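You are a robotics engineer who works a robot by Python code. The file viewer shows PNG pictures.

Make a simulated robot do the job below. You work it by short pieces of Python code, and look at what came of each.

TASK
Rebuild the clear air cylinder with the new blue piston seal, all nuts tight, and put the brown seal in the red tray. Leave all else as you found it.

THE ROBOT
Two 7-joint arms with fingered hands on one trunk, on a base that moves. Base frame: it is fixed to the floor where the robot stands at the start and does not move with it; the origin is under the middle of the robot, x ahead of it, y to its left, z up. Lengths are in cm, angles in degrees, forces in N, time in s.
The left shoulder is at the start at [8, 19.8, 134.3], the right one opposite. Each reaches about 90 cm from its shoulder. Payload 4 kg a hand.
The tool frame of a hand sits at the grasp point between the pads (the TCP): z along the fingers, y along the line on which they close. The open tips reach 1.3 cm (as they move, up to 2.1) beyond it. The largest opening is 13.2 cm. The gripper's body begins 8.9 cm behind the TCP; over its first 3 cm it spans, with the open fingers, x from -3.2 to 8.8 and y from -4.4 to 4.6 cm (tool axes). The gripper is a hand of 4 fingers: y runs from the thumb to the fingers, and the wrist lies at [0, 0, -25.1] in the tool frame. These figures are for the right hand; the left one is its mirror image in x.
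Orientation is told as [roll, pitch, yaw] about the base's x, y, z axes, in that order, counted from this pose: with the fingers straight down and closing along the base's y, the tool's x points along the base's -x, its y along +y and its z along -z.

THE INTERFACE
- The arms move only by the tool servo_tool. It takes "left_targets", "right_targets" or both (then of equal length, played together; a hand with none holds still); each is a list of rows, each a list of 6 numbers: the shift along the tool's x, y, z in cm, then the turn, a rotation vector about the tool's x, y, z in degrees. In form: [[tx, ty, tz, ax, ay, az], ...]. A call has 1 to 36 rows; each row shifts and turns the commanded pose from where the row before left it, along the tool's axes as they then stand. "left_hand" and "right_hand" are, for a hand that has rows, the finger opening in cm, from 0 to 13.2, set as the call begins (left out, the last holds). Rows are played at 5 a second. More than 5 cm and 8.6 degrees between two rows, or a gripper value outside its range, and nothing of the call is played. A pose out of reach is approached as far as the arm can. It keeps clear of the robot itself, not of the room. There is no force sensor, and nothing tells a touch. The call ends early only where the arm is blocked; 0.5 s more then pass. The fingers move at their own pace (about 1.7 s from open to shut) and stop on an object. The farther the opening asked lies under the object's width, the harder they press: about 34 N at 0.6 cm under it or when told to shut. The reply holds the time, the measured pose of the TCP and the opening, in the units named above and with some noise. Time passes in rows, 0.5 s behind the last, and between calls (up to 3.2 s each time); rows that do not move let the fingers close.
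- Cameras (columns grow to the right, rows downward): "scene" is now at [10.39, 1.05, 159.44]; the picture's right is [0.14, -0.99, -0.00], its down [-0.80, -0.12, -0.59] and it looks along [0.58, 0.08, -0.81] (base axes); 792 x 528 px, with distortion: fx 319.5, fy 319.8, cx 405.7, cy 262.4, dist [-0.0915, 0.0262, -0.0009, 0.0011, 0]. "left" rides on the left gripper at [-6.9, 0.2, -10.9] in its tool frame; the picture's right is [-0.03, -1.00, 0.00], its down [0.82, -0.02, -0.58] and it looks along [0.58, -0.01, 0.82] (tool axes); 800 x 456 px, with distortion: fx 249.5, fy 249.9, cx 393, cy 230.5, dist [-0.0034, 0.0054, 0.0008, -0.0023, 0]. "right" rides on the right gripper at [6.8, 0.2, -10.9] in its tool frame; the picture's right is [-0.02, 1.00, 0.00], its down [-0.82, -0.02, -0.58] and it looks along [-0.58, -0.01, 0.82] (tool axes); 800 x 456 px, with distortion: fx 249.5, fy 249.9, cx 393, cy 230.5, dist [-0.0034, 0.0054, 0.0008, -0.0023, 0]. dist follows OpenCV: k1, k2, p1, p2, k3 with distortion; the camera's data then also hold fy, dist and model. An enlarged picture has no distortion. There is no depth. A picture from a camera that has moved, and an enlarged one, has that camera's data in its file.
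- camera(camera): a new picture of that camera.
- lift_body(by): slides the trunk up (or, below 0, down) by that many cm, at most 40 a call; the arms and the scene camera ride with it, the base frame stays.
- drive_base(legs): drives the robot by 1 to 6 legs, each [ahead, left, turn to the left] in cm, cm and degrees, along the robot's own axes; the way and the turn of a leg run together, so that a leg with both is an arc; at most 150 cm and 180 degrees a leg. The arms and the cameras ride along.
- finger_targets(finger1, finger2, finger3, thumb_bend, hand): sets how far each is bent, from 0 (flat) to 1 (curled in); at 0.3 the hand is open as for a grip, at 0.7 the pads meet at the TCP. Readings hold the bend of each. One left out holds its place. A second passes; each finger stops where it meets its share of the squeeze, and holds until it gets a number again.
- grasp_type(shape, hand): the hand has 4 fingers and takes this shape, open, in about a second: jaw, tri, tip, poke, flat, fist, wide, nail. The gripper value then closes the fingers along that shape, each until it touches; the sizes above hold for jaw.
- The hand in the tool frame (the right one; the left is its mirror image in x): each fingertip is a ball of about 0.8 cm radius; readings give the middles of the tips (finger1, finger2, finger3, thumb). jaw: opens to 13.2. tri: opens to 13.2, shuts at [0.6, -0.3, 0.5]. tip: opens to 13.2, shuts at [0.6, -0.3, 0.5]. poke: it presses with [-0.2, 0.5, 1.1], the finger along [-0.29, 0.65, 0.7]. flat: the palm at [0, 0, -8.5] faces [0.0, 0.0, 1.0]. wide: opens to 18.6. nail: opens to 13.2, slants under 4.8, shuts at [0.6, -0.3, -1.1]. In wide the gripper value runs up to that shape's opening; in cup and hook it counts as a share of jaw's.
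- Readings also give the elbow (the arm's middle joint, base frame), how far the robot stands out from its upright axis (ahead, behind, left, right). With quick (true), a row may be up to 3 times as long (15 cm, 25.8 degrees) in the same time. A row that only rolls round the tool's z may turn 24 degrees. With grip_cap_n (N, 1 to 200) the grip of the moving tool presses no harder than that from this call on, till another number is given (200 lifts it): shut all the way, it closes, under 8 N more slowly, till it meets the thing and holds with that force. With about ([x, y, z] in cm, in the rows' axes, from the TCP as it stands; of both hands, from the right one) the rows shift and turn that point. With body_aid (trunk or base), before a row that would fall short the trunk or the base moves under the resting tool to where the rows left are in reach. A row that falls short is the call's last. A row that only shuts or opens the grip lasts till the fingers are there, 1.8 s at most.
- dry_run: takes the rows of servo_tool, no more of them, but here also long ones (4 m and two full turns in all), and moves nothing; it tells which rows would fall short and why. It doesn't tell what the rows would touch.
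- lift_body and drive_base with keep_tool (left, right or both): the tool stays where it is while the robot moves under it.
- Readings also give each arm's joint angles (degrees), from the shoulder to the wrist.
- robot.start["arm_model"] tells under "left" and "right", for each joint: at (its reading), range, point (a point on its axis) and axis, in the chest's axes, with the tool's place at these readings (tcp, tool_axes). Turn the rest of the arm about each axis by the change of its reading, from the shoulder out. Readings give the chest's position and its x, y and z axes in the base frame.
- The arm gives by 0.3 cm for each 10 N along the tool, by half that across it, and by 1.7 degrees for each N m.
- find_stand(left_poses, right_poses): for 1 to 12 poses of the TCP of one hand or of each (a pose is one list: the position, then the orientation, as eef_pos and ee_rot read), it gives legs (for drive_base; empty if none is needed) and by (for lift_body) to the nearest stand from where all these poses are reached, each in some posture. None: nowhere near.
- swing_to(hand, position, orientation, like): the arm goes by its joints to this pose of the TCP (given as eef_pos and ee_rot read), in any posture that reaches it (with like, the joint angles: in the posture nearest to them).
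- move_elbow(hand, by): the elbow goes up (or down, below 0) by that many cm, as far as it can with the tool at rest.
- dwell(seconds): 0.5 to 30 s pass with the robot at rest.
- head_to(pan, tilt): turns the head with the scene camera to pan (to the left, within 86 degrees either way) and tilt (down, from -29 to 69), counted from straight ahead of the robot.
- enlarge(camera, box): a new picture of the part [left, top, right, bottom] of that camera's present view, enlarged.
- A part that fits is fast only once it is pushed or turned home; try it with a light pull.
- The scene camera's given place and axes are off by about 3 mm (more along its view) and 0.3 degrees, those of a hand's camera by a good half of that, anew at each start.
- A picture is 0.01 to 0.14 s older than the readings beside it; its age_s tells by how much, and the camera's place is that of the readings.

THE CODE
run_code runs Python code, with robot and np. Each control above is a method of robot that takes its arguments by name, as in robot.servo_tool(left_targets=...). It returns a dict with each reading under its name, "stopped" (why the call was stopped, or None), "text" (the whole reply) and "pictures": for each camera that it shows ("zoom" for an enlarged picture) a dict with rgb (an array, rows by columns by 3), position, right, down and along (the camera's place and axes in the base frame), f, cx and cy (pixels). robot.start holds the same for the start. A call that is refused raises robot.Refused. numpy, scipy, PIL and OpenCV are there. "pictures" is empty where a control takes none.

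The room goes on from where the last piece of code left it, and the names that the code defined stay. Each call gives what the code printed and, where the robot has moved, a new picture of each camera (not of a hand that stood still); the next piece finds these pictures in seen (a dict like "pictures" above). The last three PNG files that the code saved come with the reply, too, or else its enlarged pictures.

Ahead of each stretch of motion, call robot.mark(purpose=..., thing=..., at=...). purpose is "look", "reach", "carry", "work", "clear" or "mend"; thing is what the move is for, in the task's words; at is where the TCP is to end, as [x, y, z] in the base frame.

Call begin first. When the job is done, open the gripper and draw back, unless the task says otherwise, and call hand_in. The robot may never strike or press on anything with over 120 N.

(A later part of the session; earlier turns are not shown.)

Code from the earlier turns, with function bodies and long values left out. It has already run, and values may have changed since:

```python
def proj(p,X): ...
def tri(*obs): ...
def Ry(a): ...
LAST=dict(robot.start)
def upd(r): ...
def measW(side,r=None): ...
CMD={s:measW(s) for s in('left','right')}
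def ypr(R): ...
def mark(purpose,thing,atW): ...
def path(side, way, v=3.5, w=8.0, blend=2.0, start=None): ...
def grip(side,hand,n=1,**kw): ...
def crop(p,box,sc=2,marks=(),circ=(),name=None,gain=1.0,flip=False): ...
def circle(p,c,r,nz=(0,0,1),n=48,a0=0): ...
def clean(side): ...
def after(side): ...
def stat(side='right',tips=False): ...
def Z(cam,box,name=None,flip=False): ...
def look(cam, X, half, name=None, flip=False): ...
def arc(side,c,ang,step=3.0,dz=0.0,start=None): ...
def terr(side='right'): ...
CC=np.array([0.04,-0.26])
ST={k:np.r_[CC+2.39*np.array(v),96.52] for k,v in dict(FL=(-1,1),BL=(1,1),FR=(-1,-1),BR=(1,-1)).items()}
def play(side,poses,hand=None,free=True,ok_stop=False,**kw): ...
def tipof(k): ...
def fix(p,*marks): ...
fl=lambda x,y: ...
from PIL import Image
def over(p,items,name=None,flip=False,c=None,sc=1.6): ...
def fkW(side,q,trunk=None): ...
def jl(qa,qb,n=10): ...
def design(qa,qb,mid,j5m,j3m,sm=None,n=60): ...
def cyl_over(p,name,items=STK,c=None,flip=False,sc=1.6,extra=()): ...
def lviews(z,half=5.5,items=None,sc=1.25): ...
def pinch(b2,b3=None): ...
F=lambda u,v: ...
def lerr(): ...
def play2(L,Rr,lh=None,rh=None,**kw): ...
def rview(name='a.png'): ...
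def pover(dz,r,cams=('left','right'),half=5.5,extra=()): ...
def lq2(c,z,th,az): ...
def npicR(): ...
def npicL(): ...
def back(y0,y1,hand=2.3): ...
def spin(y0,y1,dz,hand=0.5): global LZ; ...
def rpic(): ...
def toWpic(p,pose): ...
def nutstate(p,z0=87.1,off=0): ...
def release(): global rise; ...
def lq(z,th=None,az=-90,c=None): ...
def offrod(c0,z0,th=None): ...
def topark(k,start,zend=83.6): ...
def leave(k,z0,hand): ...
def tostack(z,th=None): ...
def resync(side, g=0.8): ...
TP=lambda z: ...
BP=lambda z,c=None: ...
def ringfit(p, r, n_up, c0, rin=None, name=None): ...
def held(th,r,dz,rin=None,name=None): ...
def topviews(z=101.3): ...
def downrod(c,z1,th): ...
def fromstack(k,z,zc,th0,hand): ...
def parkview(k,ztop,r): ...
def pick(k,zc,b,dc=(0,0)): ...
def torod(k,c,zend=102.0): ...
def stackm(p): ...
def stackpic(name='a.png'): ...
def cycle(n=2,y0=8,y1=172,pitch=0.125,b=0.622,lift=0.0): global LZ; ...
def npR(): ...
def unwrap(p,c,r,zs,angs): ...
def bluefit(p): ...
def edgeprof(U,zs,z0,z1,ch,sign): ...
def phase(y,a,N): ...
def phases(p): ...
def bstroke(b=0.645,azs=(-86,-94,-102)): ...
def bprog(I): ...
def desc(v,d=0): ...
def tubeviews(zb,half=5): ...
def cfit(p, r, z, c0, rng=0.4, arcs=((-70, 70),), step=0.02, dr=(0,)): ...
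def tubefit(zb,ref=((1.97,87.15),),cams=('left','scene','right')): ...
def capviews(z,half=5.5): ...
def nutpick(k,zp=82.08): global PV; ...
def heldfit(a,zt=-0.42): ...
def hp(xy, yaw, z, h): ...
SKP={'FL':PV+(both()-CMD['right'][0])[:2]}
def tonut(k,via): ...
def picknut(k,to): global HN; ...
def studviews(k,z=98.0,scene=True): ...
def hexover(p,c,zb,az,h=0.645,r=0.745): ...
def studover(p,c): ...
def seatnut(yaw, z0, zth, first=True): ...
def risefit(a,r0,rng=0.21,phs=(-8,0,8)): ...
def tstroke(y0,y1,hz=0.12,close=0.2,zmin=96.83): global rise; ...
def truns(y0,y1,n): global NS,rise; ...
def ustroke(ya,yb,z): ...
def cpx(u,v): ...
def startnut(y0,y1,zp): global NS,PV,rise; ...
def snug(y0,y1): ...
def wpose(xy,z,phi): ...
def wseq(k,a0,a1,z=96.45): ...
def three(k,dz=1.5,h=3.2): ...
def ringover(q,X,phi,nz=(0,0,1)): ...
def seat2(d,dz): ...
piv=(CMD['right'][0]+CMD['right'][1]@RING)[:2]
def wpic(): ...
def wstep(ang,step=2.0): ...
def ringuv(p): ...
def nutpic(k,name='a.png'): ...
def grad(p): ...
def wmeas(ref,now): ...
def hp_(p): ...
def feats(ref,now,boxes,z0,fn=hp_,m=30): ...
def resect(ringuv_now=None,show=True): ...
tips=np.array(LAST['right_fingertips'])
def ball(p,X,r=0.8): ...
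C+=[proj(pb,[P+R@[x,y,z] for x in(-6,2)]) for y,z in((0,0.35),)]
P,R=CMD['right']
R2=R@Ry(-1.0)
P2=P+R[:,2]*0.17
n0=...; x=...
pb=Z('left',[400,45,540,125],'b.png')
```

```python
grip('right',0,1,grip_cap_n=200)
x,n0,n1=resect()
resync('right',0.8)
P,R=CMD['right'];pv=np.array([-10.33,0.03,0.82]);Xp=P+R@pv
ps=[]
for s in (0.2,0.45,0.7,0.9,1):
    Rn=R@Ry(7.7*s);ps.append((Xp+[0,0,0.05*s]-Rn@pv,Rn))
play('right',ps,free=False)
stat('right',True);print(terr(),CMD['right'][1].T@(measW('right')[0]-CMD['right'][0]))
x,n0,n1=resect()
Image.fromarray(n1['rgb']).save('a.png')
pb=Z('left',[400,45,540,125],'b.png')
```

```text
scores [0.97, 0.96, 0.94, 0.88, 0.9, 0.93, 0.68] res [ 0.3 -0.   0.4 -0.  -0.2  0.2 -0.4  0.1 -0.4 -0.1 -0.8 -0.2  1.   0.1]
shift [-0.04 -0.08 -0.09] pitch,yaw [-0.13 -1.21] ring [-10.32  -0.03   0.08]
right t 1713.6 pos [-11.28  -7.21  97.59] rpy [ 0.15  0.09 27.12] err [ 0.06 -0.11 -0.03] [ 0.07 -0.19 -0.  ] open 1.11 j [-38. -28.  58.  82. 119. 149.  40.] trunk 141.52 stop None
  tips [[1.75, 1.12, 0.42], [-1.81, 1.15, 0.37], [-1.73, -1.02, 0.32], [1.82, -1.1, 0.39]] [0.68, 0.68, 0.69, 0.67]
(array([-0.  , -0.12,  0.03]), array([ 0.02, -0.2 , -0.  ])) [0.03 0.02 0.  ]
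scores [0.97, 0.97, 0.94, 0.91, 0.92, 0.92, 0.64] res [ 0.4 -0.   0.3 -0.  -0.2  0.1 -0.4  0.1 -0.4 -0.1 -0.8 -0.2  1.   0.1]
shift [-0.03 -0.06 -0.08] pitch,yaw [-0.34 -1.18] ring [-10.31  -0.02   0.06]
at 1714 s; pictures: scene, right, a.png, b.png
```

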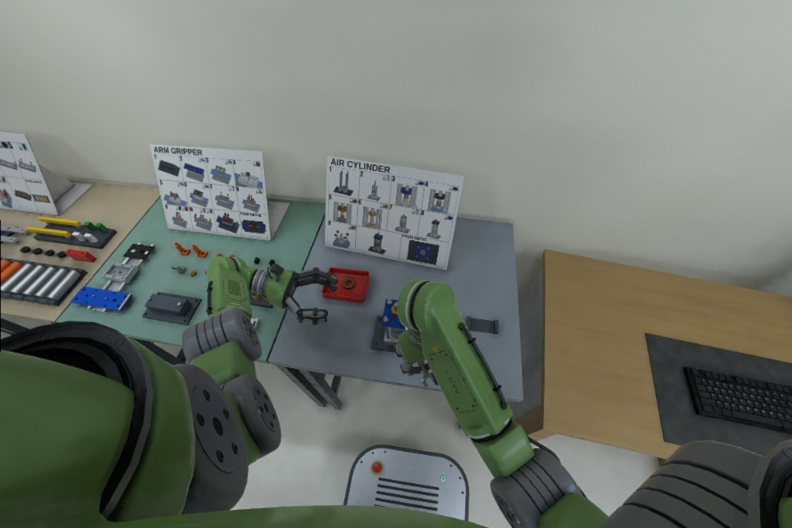

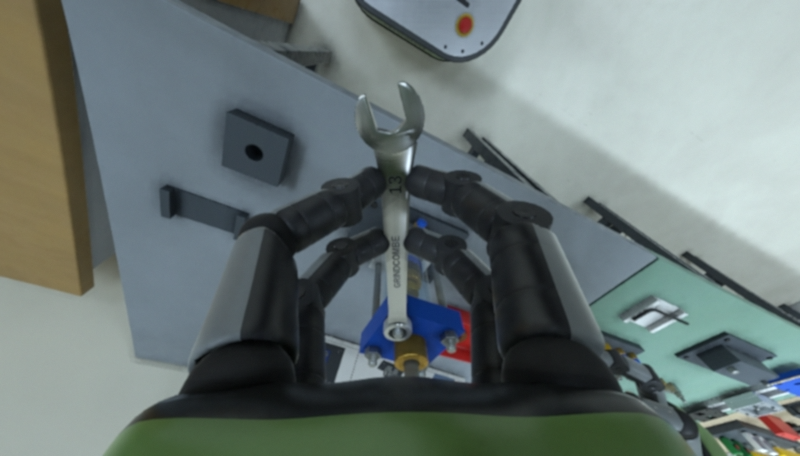

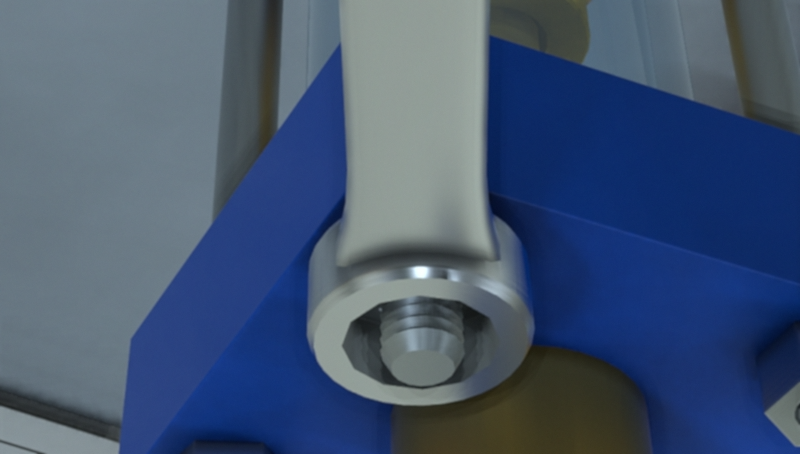

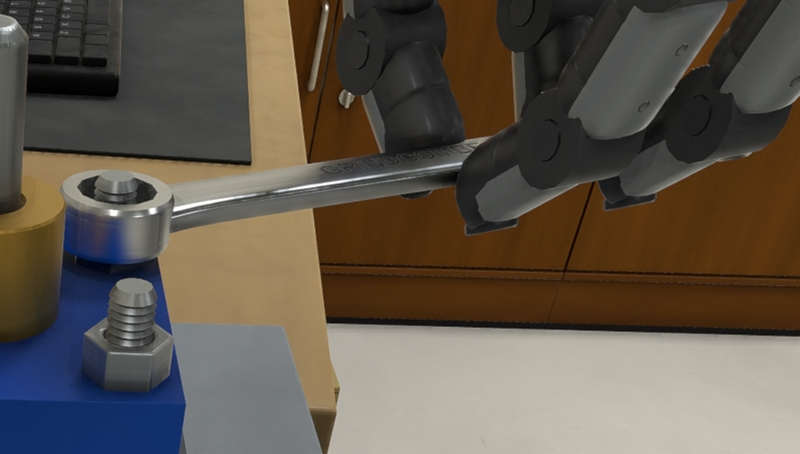

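```python
def liftchk(first=0.3,total=1.5):
    x0=resect(show=False)[0];z0=x0[2]+np.radians(x0[3])*10.3
    P,R=CMD['right']
    play('right',[(P+[0,0,first*s],R) for s in(0.5,1)],free=False)
    x1=resect(show=False)[0];z1=x1[2]+np.radians(x1[3])*10.3
    print('ring lag',round(z1-z0,2),terr())
    if z1-z0>0.12: return False
    play('right',[(P+[0,0,first+(total-first)*s],R) for s in(0.2,0.5,1)],free=False)
    x2=resect(show=False)[0];print('ring lag',round(x2[2]+np.radians(x2[3])*10.3-z0,2));return True
print(liftchk())
stat('right',True)
pb=Z('left',[400,45,540,125],'b.png')
```

```text
shift [-0.03 -0.06 -0.08] pitch,yaw [-0.33 -1.18] ring [-10.31  -0.02   0.06]
shift [-0.03 -0.06 -0.09] pitch,yaw [-0.37 -1.18] ring [-10.31  -0.02   0.05]
ring lag -0.01 (array([ 0.04, -0.06,  0.02]), array([-0.07, -0.34,  0.06]))
shift [-0.02 -0.06 -0.09] pitch,yaw [-0.31 -1.17] ring [-10.31  -0.02   0.05]
ring lag -0.0
True
right t 1715.4 pos [-11.26  -7.07  99.07] rpy [ 0.24 -0.01 27.18] err [ 0.08  0.04 -0.05] [ 0.19 -0.23  0.06] open 1.11 j [-38. -29.  63.  81. 116. 152.  37.] trunk 141.47 stop None
  tips [[1.75, 1.12, 0.42], [-1.81, 1.15, 0.37], [-1.73, -1.02, 0.32], [1.82, -1.1, 0.39]] [0.68, 0.68, 0.69, 0.67]
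at 1715 s; pictures: scene, right, b.png
```

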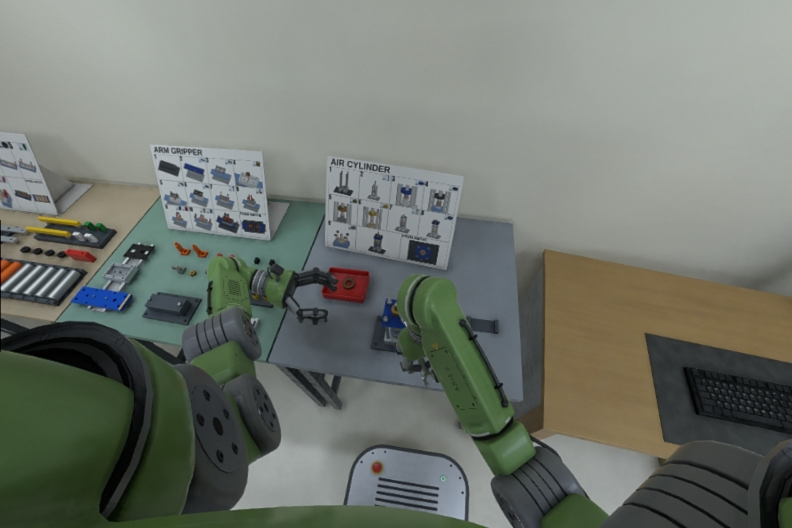

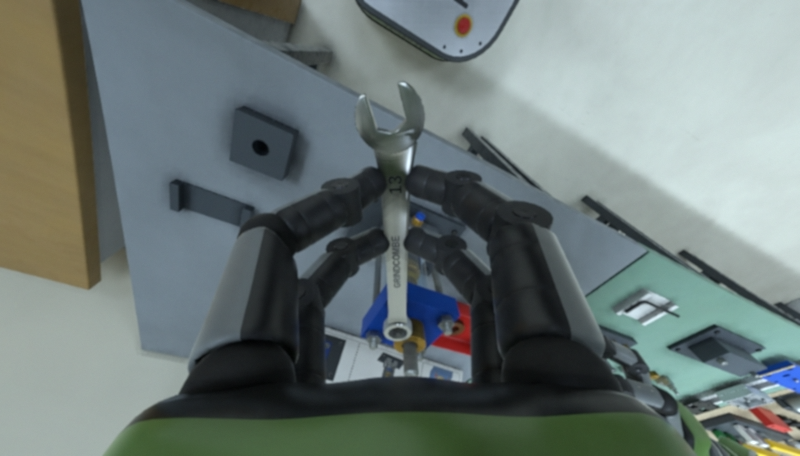

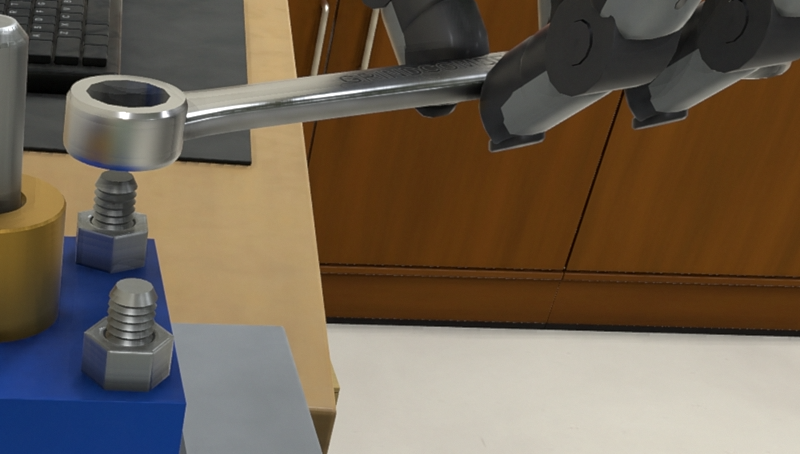

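```python
RING=np.array([-10.27,-0.02,0.05])
def ringpath(a0,a1,phi0,phi1,z0,z1,zm=99.2,r=3.38,n=9,end=None):
    way=[]
    for s in np.linspace(0,1,n)[1:-1]:
        a=np.radians(a0+(a1-a0)*s);way.append(wpose(np.array(CC[:2])+[0,0.15]+r*np.array([np.cos(a),np.sin(a)]),zm,phi0+(phi1-phi0)*s))
    return way
resync('right',0.8)
P,R=CMD['right']
way=[(P+[0,0,0.6],R)]+ringpath(-135,45,-152.8,13.8,0,0)+[wpose(SKP['BL'],99.0,13.8),wpose(SKP['BL'],98.2,13.8)]
ps=path('right',way,v=2.2,w=7.5,blend=2.0)
rr=np.array([p_+R_@(RING+[0,0,.9]) for p_,R_ in ps]);print(len(ps),np.round(np.c_[rr,np.linalg.norm(rr[:,:2]-CC[:2],axis=1)],2)[::3])
mark('carry','wrench',wpose(SKP['BL'],96.5,13.8)[0])
play('right',ps)
stat('right',True)
pa,pb,pc=three('BL',1.7)
for p_ in (pa,pb,pc): print({k:proj(p_,tipof(k)) for k in ST})
```

```text
25 [[-2.11 -2.46 98.39  3.08]
 [-1.17 -3.08 99.15  3.07]
 [ 0.14 -3.33 99.2   3.07]
 [ 1.45 -3.   99.2   3.08]
 [ 2.51 -2.16 99.2   3.11]
 [ 3.12 -0.96 99.2   3.16]
 [ 3.19  0.38 99.2   3.21]
 [ 2.73  1.6  99.12  3.27]
 [ 2.51  2.19 98.2   3.48]]
right t 1721.0 pos [12.48  4.71 99.37] rpy [   0.04    0.08 -166.04] err [-0.01  0.07  0.17] [-0.02 -0.07  0.12] open 1.1 j [ -33.   44.   29.   18.  144.  110. -107.] trunk 141.02 stop None
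  tips [[1.75, 1.12, 0.42], [-1.81, 1.15, 0.37], [-1.73, -1.02, 0.32], [1.84, -1.24, 0.32]] [0.68, 0.69, 0.69, 0.67]
{'FL': array([279.98, 395.12]), 'BL': array([392.52,  97.5 ]), 'FR': array([748.82, 451.06]), 'BR': array([918.4 , 169.27])}
{'FL': array([876.57, 284.3 ]), 'BL': array([400.79, 270.67]), 'FR': array([844.46, 109.96]), 'BR': array([425.3 ,  97.49])}
{'FL': array([350.91, 527.07]), 'BL': array([401.01, 275.55]), 'FR': array([637.25, 565.22]), 'BR': array([677.42, 311.06])}
at 1721 s; pictures: scene, right, a.png, b.png, c.png
```

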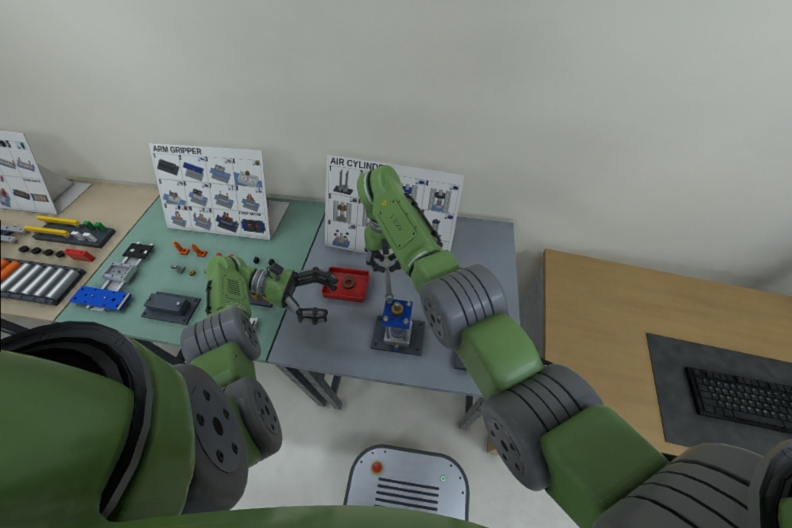

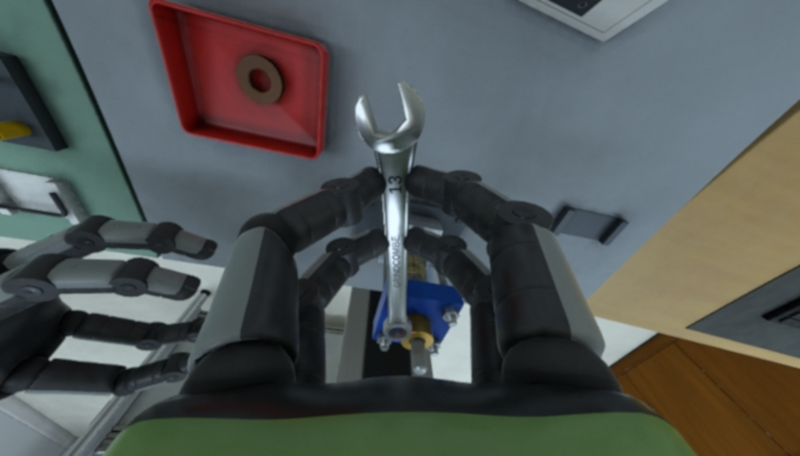

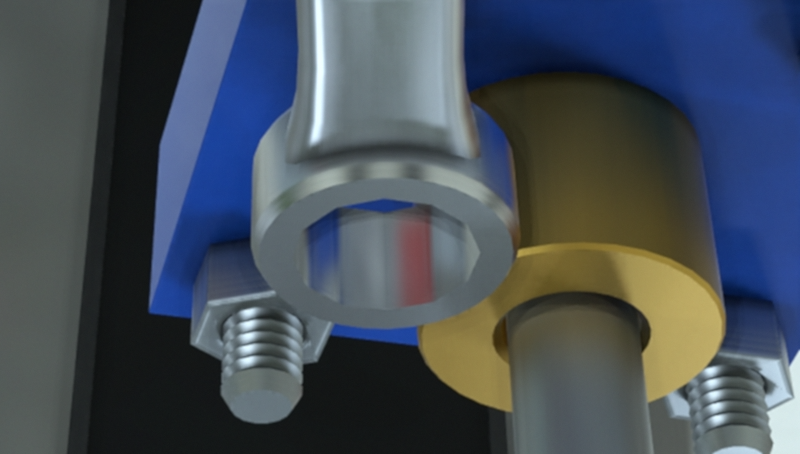

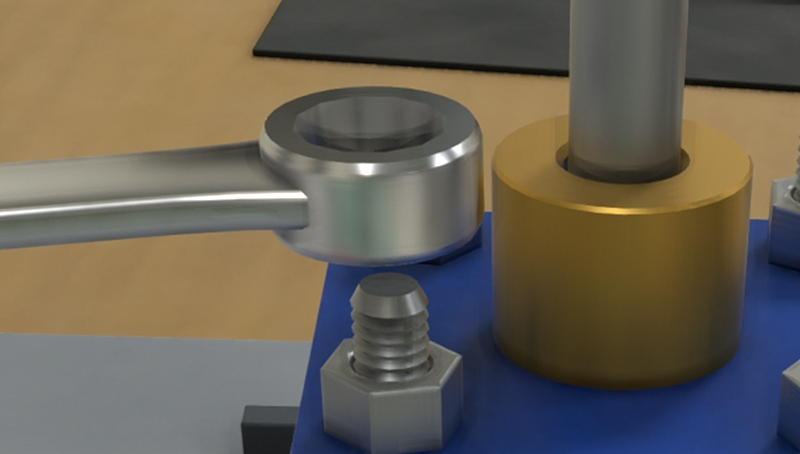

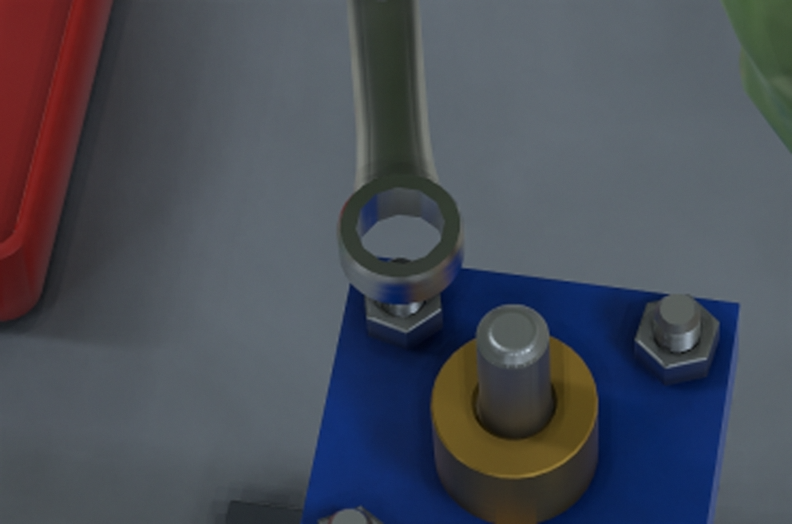

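```python
qa=fix(pa,('FL',(262,406)));qb=fix(pb,('BL',(388,285)));qc=fix(pc,('BR',(679,309)))
oa,ob,oc=(qa,388,255),(qb,370,124),(qc,401,226)
for o in [(oa,ob,oc),(ob,oc),(oa,ob),(oa,oc)]:
    X,e=tri(*o);print(X,e,X[:2]-ST['BL'][:2])
X,e=tri(oa,ob,oc)
crop(qb,(230,60,530,290),3,circ=ringover(qb,X,13.8),name='b.png')
crop(qc,(320,160,490,350),4.5,circ=ringover(qc,X,13.8),name='c.png')
resect();
```

```text
[ 2.54  2.1  99.25] [0.03, 0.02, 0.02] [ 0.11 -0.03]
[ 2.55  2.12 99.24] [0.0, 0.0] [ 0.12 -0.01]
[ 2.55  2.08 99.25] [0.02, 0.02] [ 0.12 -0.05]
[ 2.54  2.09 99.26] [0.02, 0.02] [ 0.11 -0.04]
scores [0.91, 0.95, 0.91, 0.92, 0.94, 0.92, 0.46] res [ 0.1  0.  -0.1 -0.1  0.   0.  -0.   0.   0.1 -0.1 -0.   0.   0.   0. ]
shift [-0.05 -0.07 -0.02] pitch,yaw [-0.72 -1.35] ring [-10.33   0.     0.05]
at 1721 s; pictures: b.png, c.png
```

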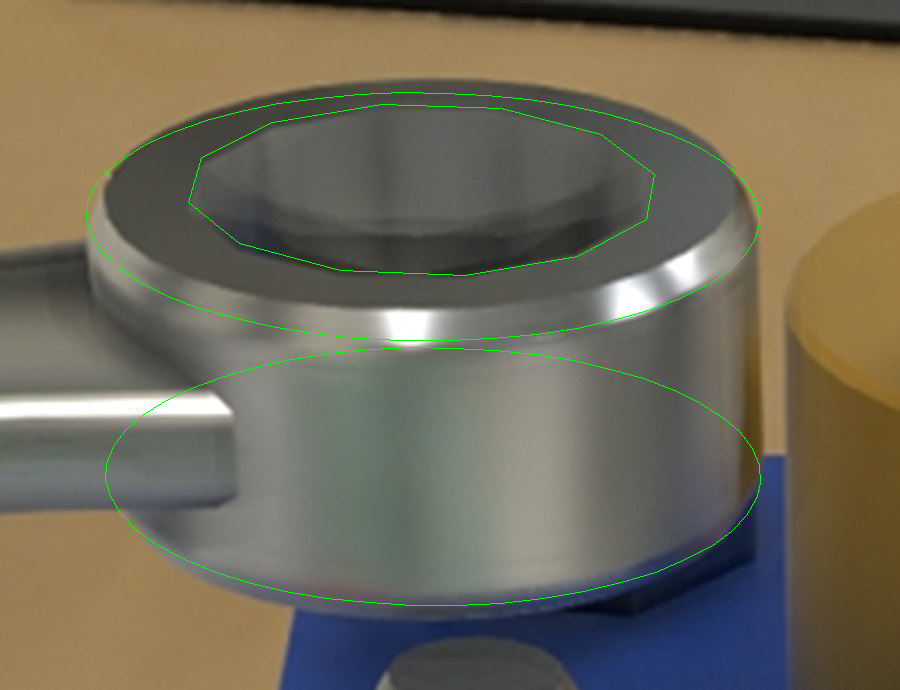

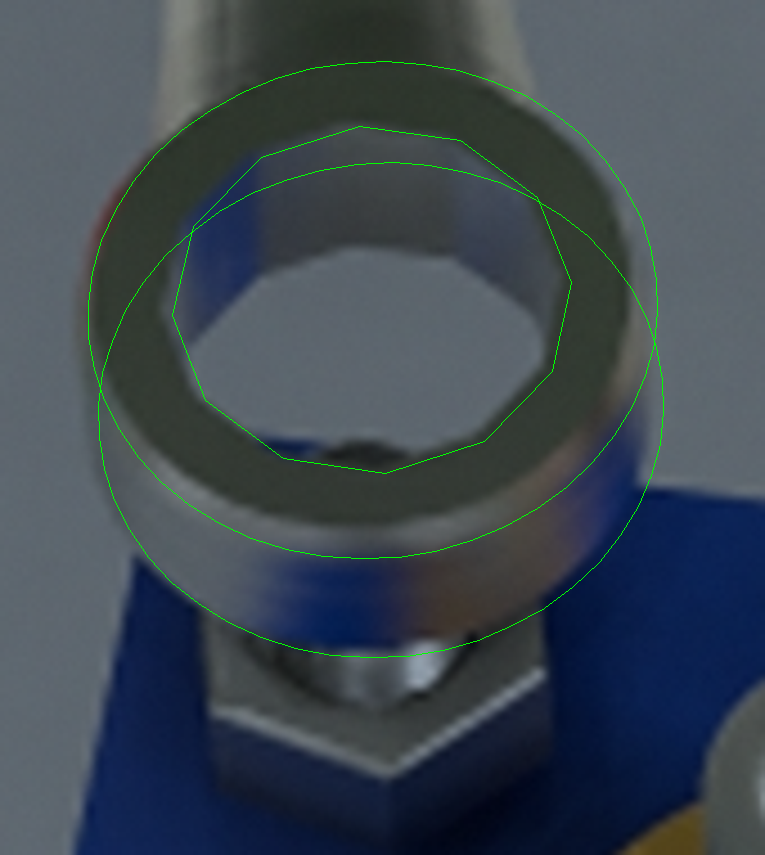

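```python
def hover(d,dz):
    P,R=CMD['right'];Pm=clean('right')[0];d=np.r_[d[0],d[1],0]
    play('right',[(P+d*s+[0,0,z*dz],R) for s,z in((0.7,0.25),(1,0.58),(1,0.86),(1,1))],free=False)
    stat('right');print('moved',clean('right')[0]-Pm)
resync('right',0.7)
hover((-0.11,0.02),-1.13)
pa,pb,pc=three('BL',1.0)
for p_ in (pa,pb,pc): print({k:proj(p_,tipof(k)) for k in ST})
```

```text
right t 1722.9 pos [12.44  4.61 98.21] rpy [   0.12    0.24 -166.03] err [ 0.09 -0.08  0.07] [-0.03 -0.15  0.03] open 1.1 j [ -33.   44.   27.   18.  145.  109. -106.] trunk 141.02 stop None
moved [-0.04 -0.1  -1.16]
{'FL': array([286.53, 458.75]), 'BL': array([398.8 , 172.37]), 'FR': array([757.54, 511.55]), 'BR': array([929.72, 241.04])}
{'FL': array([892.81, 210.83]), 'BL': array([397.13, 196.81]), 'FR': array([859.28,  29.29]), 'BR': array([422.57,  16.47])}
{'FL': array([344.38, 506.32]), 'BL': array([394.48, 254.79]), 'FR': array([630.71, 544.49]), 'BR': array([670.89, 290.33])}
at 1723 s; pictures: scene, right, a.png, b.png, c.png
```

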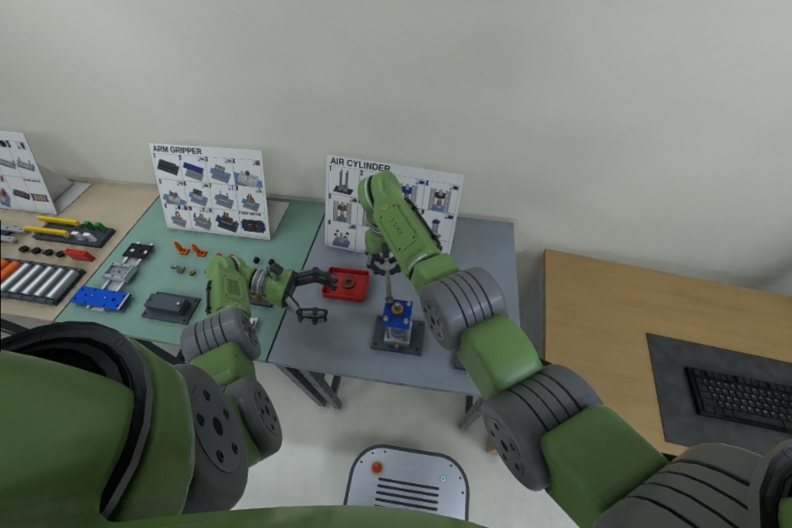

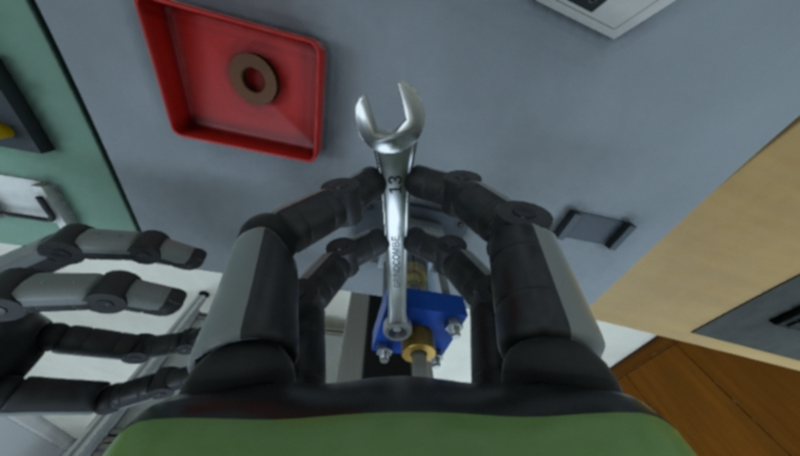

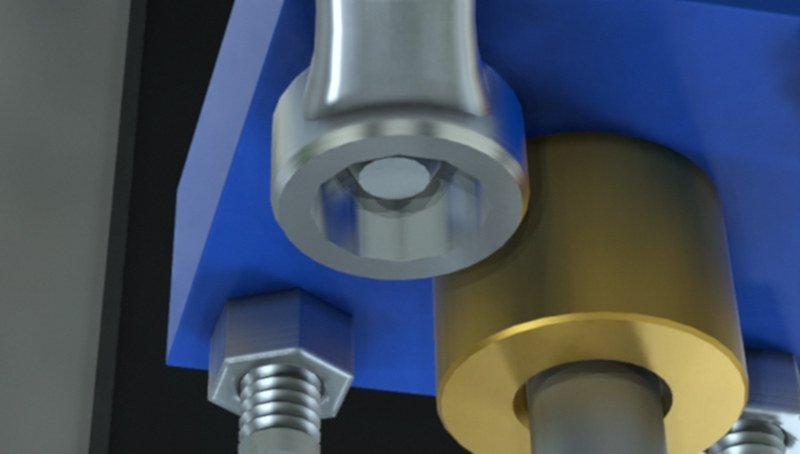

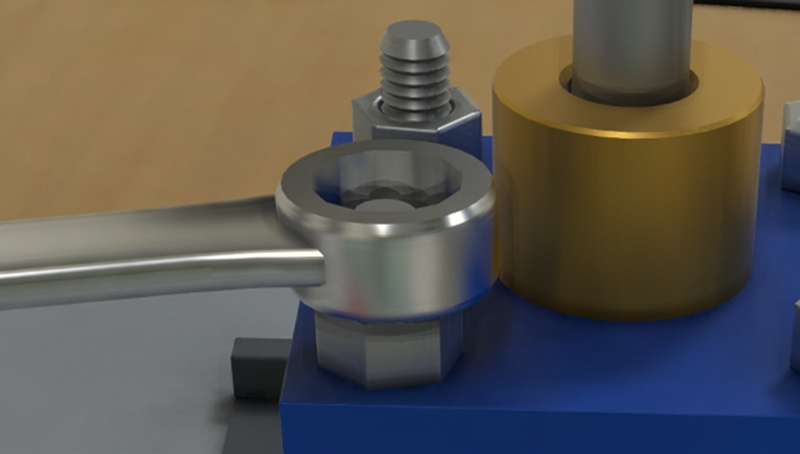

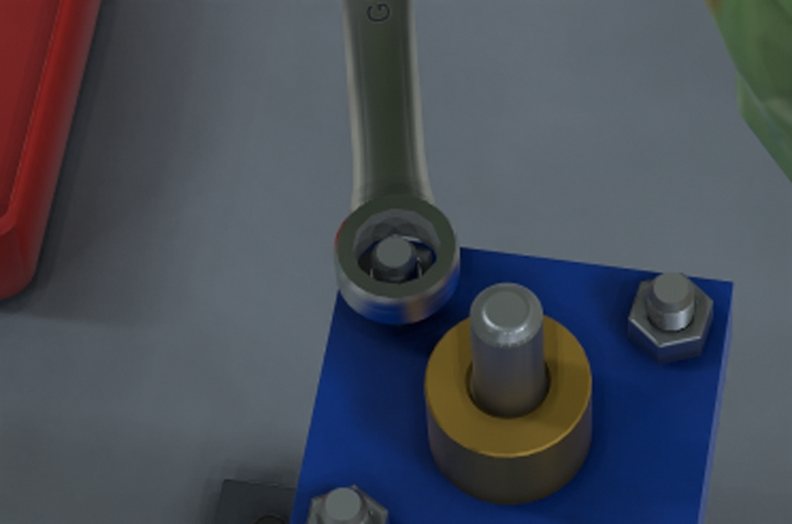

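```python
qa=fix(pa,('BL',(395,178)));qb=fix(pb,('BL',(386,211)),('BR',(413,30)));qc=fix(pc,('BL',(394,252)))
oa,ob,oc=(qa,400,209),(qb,387,179),(qc,396,246)
for o in [(oa,ob,oc),(ob,oc),(oa,ob),(oa,oc)]:
    X,e=tri(*o);print(X,e,X[:2]-ST['BL'][:2])
```

```text
[ 2.41  2.08 98.07] [0.01, 0.01, 0.01] [-0.02 -0.05]
[ 2.42  2.08 98.07] [0.01, 0.01] [-0.01 -0.05]
[ 2.42  2.09 98.08] [0.01, 0.01] [-0.01 -0.04]
[ 2.4   2.08 98.07] [0.0, 0.0] [-0.03 -0.05]
at 1723 s; pictures: none, as the robot has not moved
```

```python
Pm=clean('right')[0]
seat2((0.02,0.05),-0.6);print(clean('right')[0]-Pm)
resect();
pa,pb,pc=three('BL',0.8)
```

```text
right t 1724.3 pos [12.37  4.81 97.51] rpy [   0.2     0.17 -165.99] err [ 0.    0.06 -0.03] [-0.13 -0.1   0.07] open 1.11 j [ -33.   45.   25.   18.  146.  107. -105.] trunk 141.01 stop None
  tips [[1.75, 1.12, 0.42], [-1.81, 1.15, 0.37], [-1.73, -1.02, 0.32], [1.84, -1.24, 0.32]] [0.68, 0.68, 0.69, 0.67]
(array([ 0.02, -0.06,  0.03]), array([-0.15,  0.06, -0.07]))
[-0.07  0.2  -0.7 ]
scores [0.91, 0.94, 0.93, 0.94, 0.87, 0.95, 0.62] res [ 0.5 -0.   0.2 -0.  -0.3  0.2 -0.4  0.1 -0.3 -0.1 -0.8 -0.2  1.   0.1]
shift [-0.01 -0.07 -0.09] pitch,yaw [-0.49 -1.28] ring [-10.29  -0.01   0.02]
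at 1724 s; pictures: scene, right, a.png, b.png, c.png
```

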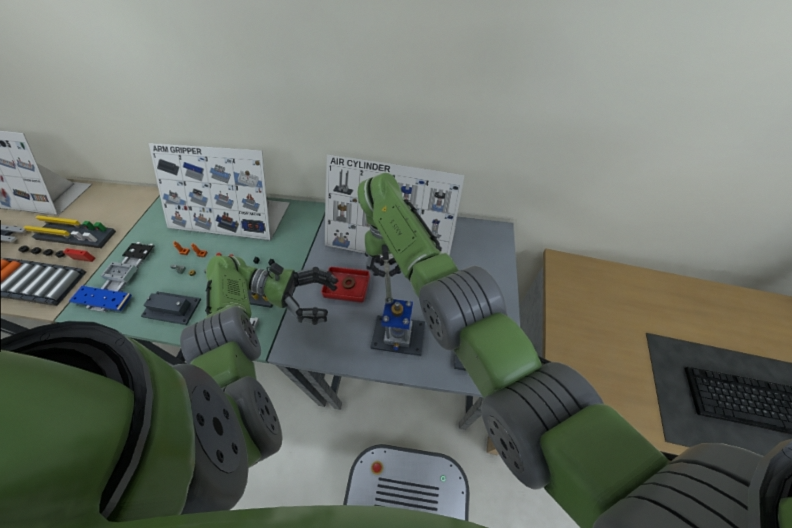

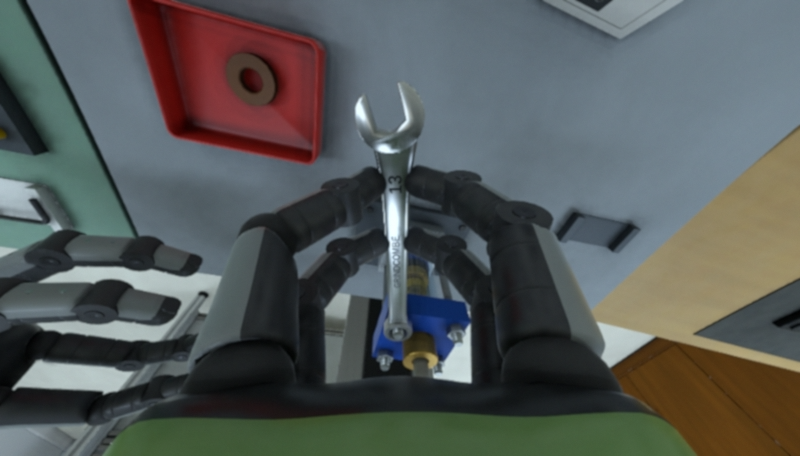

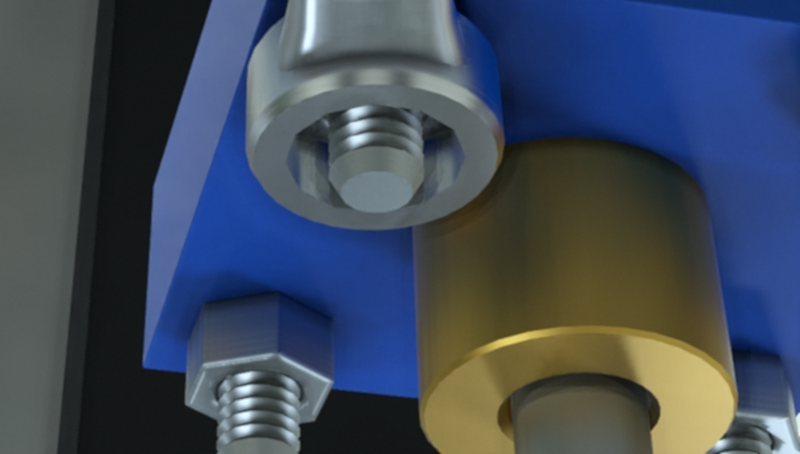

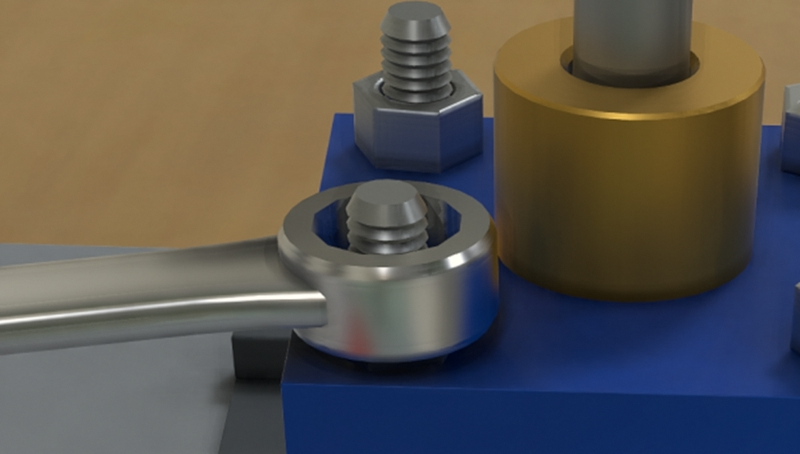

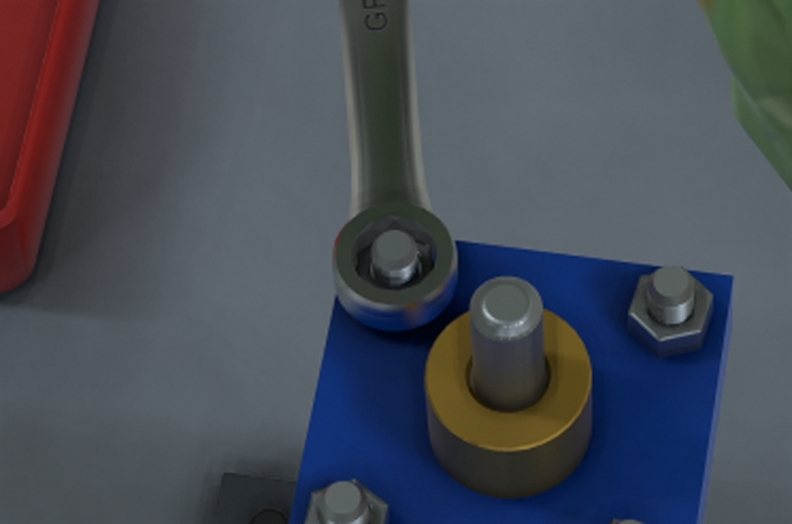

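```python
RING=np.array([-10.22,-0.01,0.03])
def wstep(ang,step=3.0,rad=0.0,ease=True):
    ps=arc('right',piv,ang,step);N=len(ps)
    ps=[(p_+R_[:,0]*rad*(i+1)/N,R_) for i,(p_,R_) in enumerate(ps)]
    play('right',ps,free=False)
    c,Rc=CMD['right'];piv[:]=(c+Rc@RING)[:2]
    e,r=terr();P2,R2=measW('right');e2=Rc.T@(P2-c);em=(e+e2)/2
    print('phi cmd %.1f'%((ypr(Rc)[2]-180+300)%360-300),'e',e,'e2',e2,'r',r,'tips',[t[1] for t in LAST['right_fingertips']])
    x=resect(show=False)[0]
    return em,x
resync('right',1.0)
piv=(CMD['right'][0]+CMD['right'][1]@RING)[:2];print(piv)
mark('work','nut',arc('right',piv,-75,75)[-1][0])
em,x=wstep(-42)
em,x=wstep(-16,rad=0.6*em[0])
nutpic('BL');
```

```text
[2.42 2.34]
phi cmd -28.0 e [ 0.03 -0.4  -0.1 ] e2 [ 0.03 -0.36 -0.09] r [ 0.25 -0.11 -0.48] tips [1.1, 1.15, -1.02, -1.41]
shift [-0.01 -0.17 -0.09] pitch,yaw [ 0.65 -3.45] ring [-10.28   0.28   0.23]
phi cmd -44.0 e [ 0.   -0.48 -0.24] e2 [-0.09 -0.48 -0.1 ] r [ 0.4   0.03 -0.56] tips [0.96, 1.15, -1.02, -1.43]
shift [-0.01 -0.2  -0.09] pitch,yaw [ 0.59 -3.99] ring [-10.27   0.34   0.21]
at 1729 s; pictures: scene, right, a.png
```

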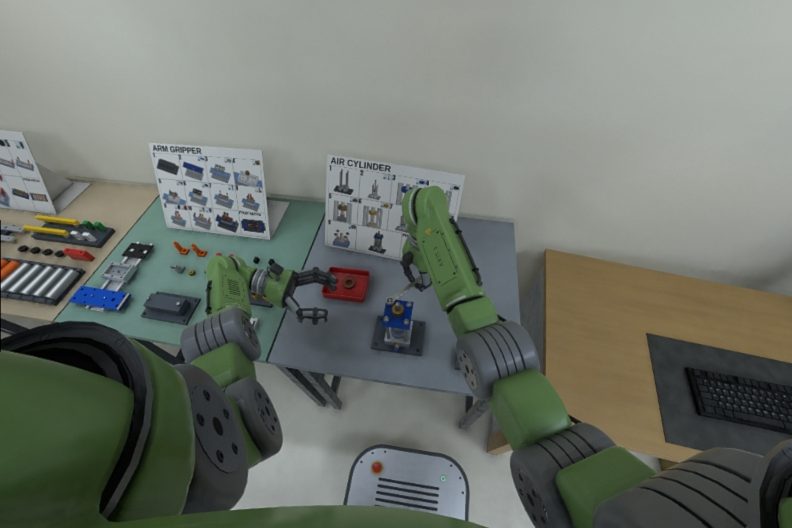

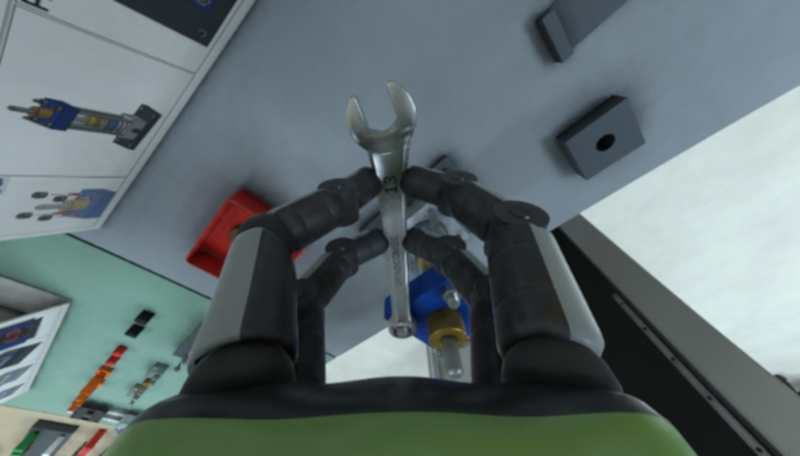

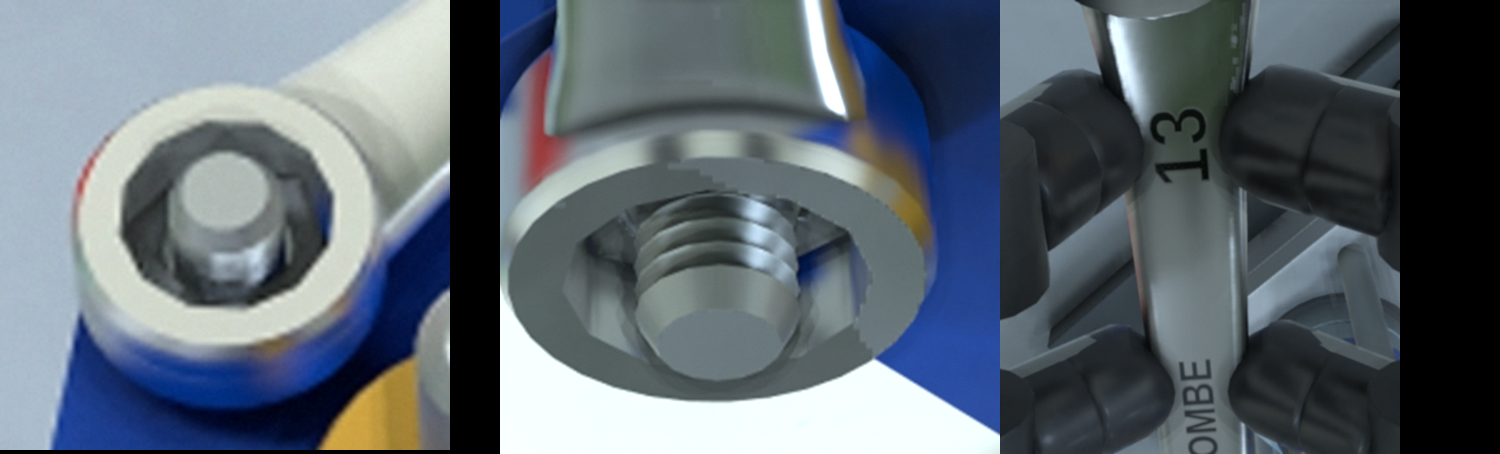

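```python
def wstep(ang,step=3.0,rad=0.0,dz=0.0):
    ps=arc('right',piv,ang,step);N=len(ps)
    ps=[(p_+(R_[:,0]*rad+[0,0,dz])*(i+1)/N,R_) for i,(p_,R_) in enumerate(ps)]
    play('right',ps,free=False)
    c,Rc=CMD['right'];piv[:]=(c+Rc@RING)[:2]
    e,r=terr();P2,R2=measW('right');e2=Rc.T@(P2-c);em=(e+e2)/2
    print('phi cmd %.1f'%((ypr(Rc)[2]-180+300)%360-300),'e',e,'e2',e2,'r',r,'tips',[t[1] for t in LAST['right_fingertips']])
    x=resect(show=False)[0]
    return em,x
lagz=lambda x:0.2+x[2]+np.radians(x[3])*10.3-RING[2]
em,x=wstep(-8,rad=0.5*em[0],dz=-0.7*lagz(x))
if em[1]>-0.75: em,x=wstep(-7,rad=0.5*em[0],dz=-0.5*np.clip(lagz(x),-.2,.2))
nutpic('BL');
```

```text
phi cmd -52.0 e [-0.06 -0.59 -0.13] e2 [-0.03 -0.72 -0.18] r [ 0.37  0.37 -0.99] tips [0.96, 1.15, -1.22, -1.43]
shift [ 0.01 -0.24 -0.09] pitch,yaw [ 0.31 -4.69] ring [-10.25   0.43   0.17]
phi cmd -59.0 e [-0.11 -1.07 -0.35] e2 [-0.16 -1.09 -0.39] r [ 0.83  0.03 -1.4 ] tips [-1.0, 0.97, -1.31, -1.75]
shift [ 0.04 -0.5   0.03] pitch,yaw [ 0.34 -8.34] ring [-10.16   0.82   0.29]
at 1731 s; pictures: scene, right, a.png
```

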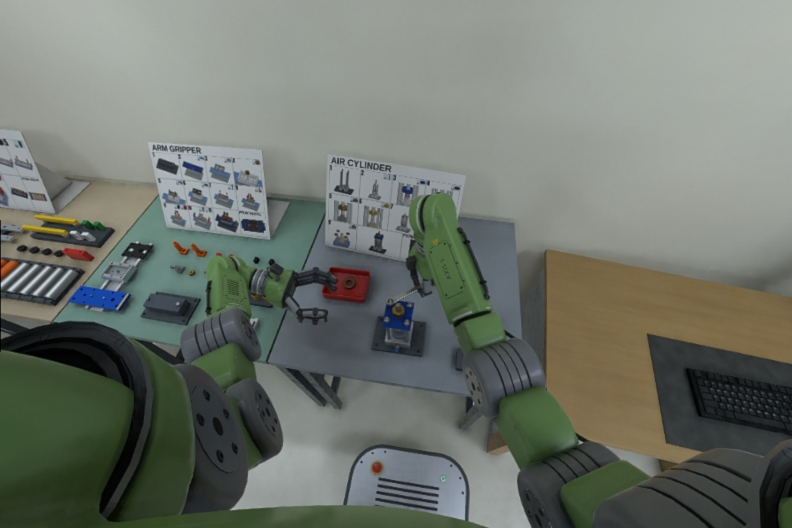

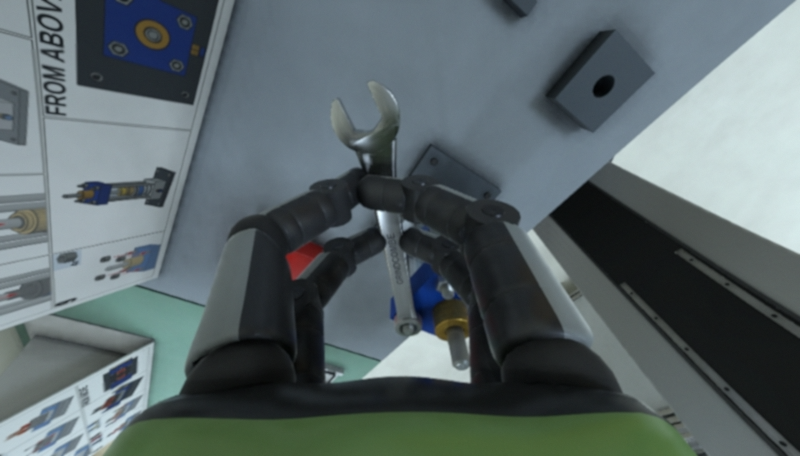

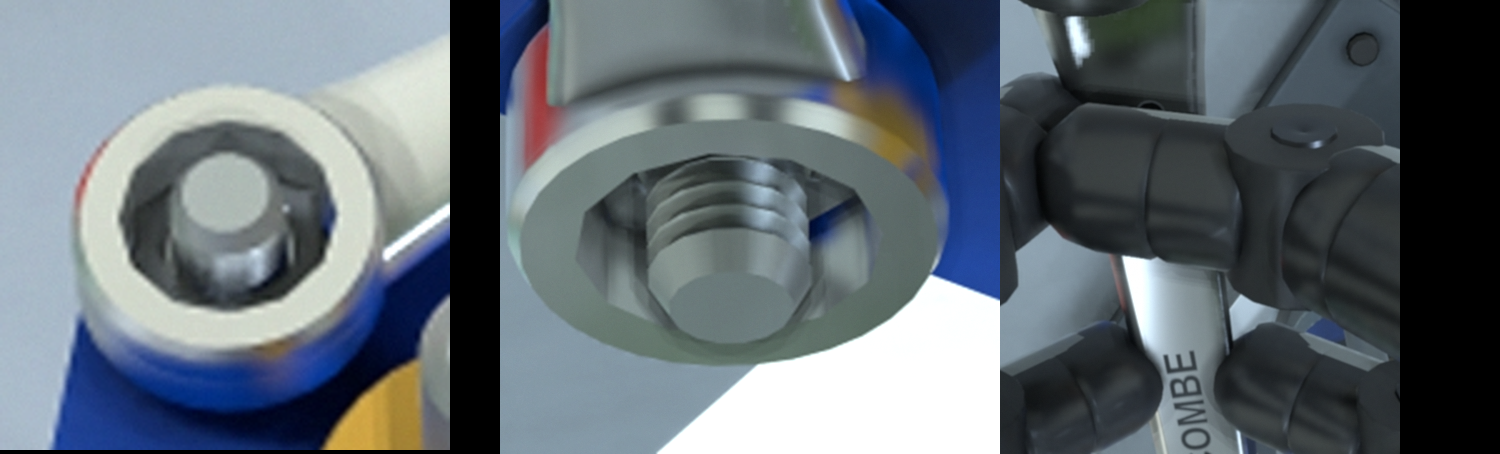

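```python
stat('right',True)
mark('mend','wrench',arc('right',piv,9,9)[-1][0])
r=upd(robot.finger_targets(finger1=0.61,hand='right'));after('right')
stat('right',True)
x,n0,n1=resect();Image.fromarray(n0['rgb']).save('a.png')
```

```text
right t 1731.2 pos [ 8.52 -5.75 97.7 ] rpy [ -0.68   0.17 122.41] err [0.86 0.65 0.34] [ 0.4  -0.72  1.4 ] open 1.18 j [-26.  11.  49.  44. 134. 129. -53.] trunk 141.11 stop None
  tips [[1.7, -1.0, -0.58], [-1.88, 0.97, 0.37], [-1.81, -1.31, 0.52], [1.68, -1.75, 0.62]] [0.8, 0.7, 0.67, 0.65]
right t 1732.6 pos [ 7.74 -6.42 97.31] rpy [  0.43   0.13 121.02] err [ 0.07 -0.02 -0.04] [-0.15  0.24  0.01] open 0.93 j [-26.  11.  49.  43. 133. 130. -52.] trunk 141.09 stop None
  tips [[1.86, 2.33, 0.55], [-1.82, -0.06, -0.1], [-1.81, -0.92, 0.3], [1.76, 2.28, -1.86]] [0.61, 0.75, 0.7, 1.0]
scores [0.32, 0.42, 0.34, 0.26, 0.31, 0.28, 0.43] res [-0. -0. -0. -0. -0. -0.  0. -0. -0. -0. -0.  0. -0. -0.]
shift [0. 0. 0.] pitch,yaw [0. 0.] ring [-10.28  -0.17   0.2 ]
at 1733 s; pictures: scene, right, a.png
```

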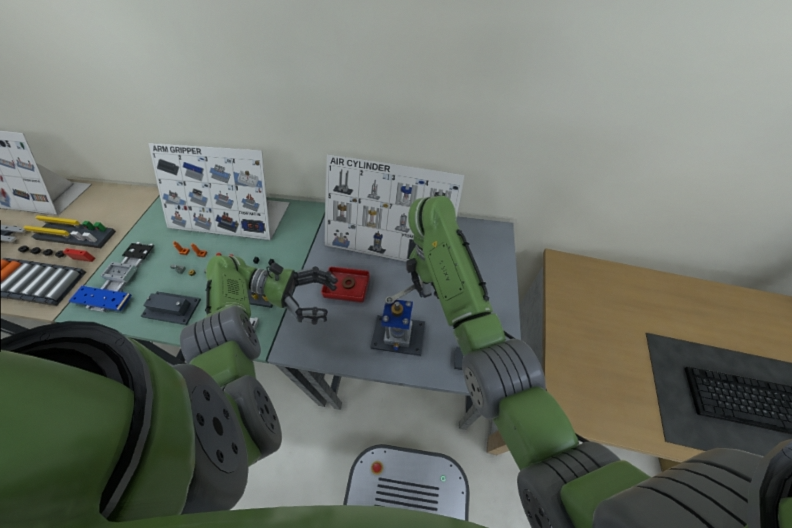

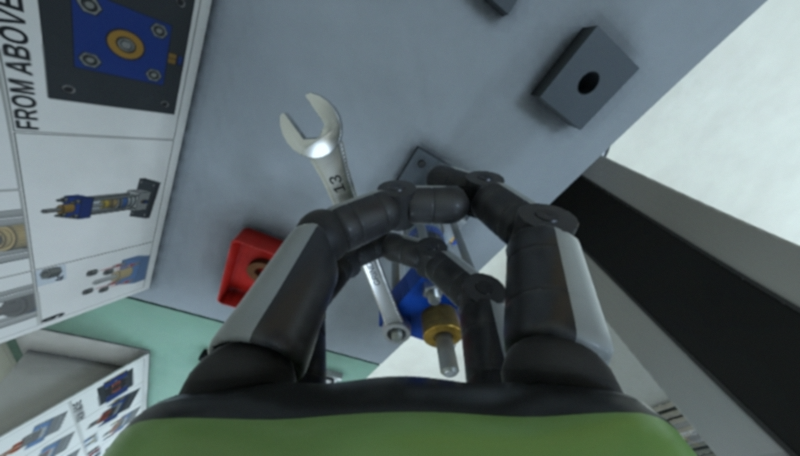

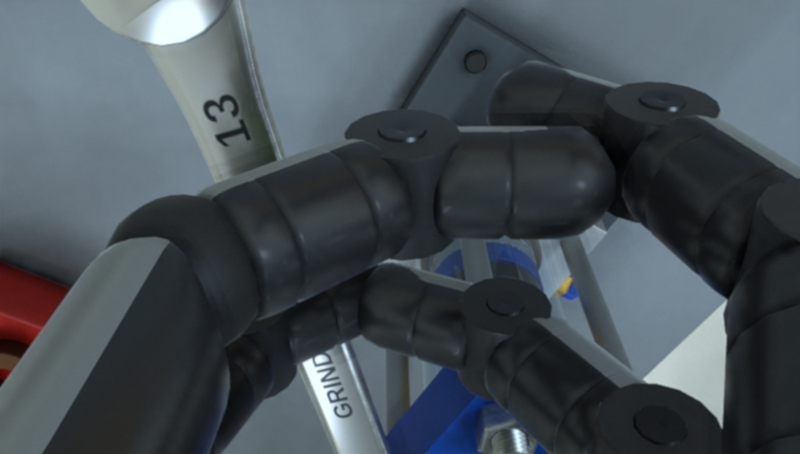

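```python
pb=look('left',np.array([7,-2.5,96.5]),9,'b.png')
pc=look('scene',np.array([6,-1.5,96.5]),9,'c.png')
pa=Z('right',[300,255,460,346],'a.png')
```

```text
at 1733 s; pictures: b.png, c.png, a.png
```

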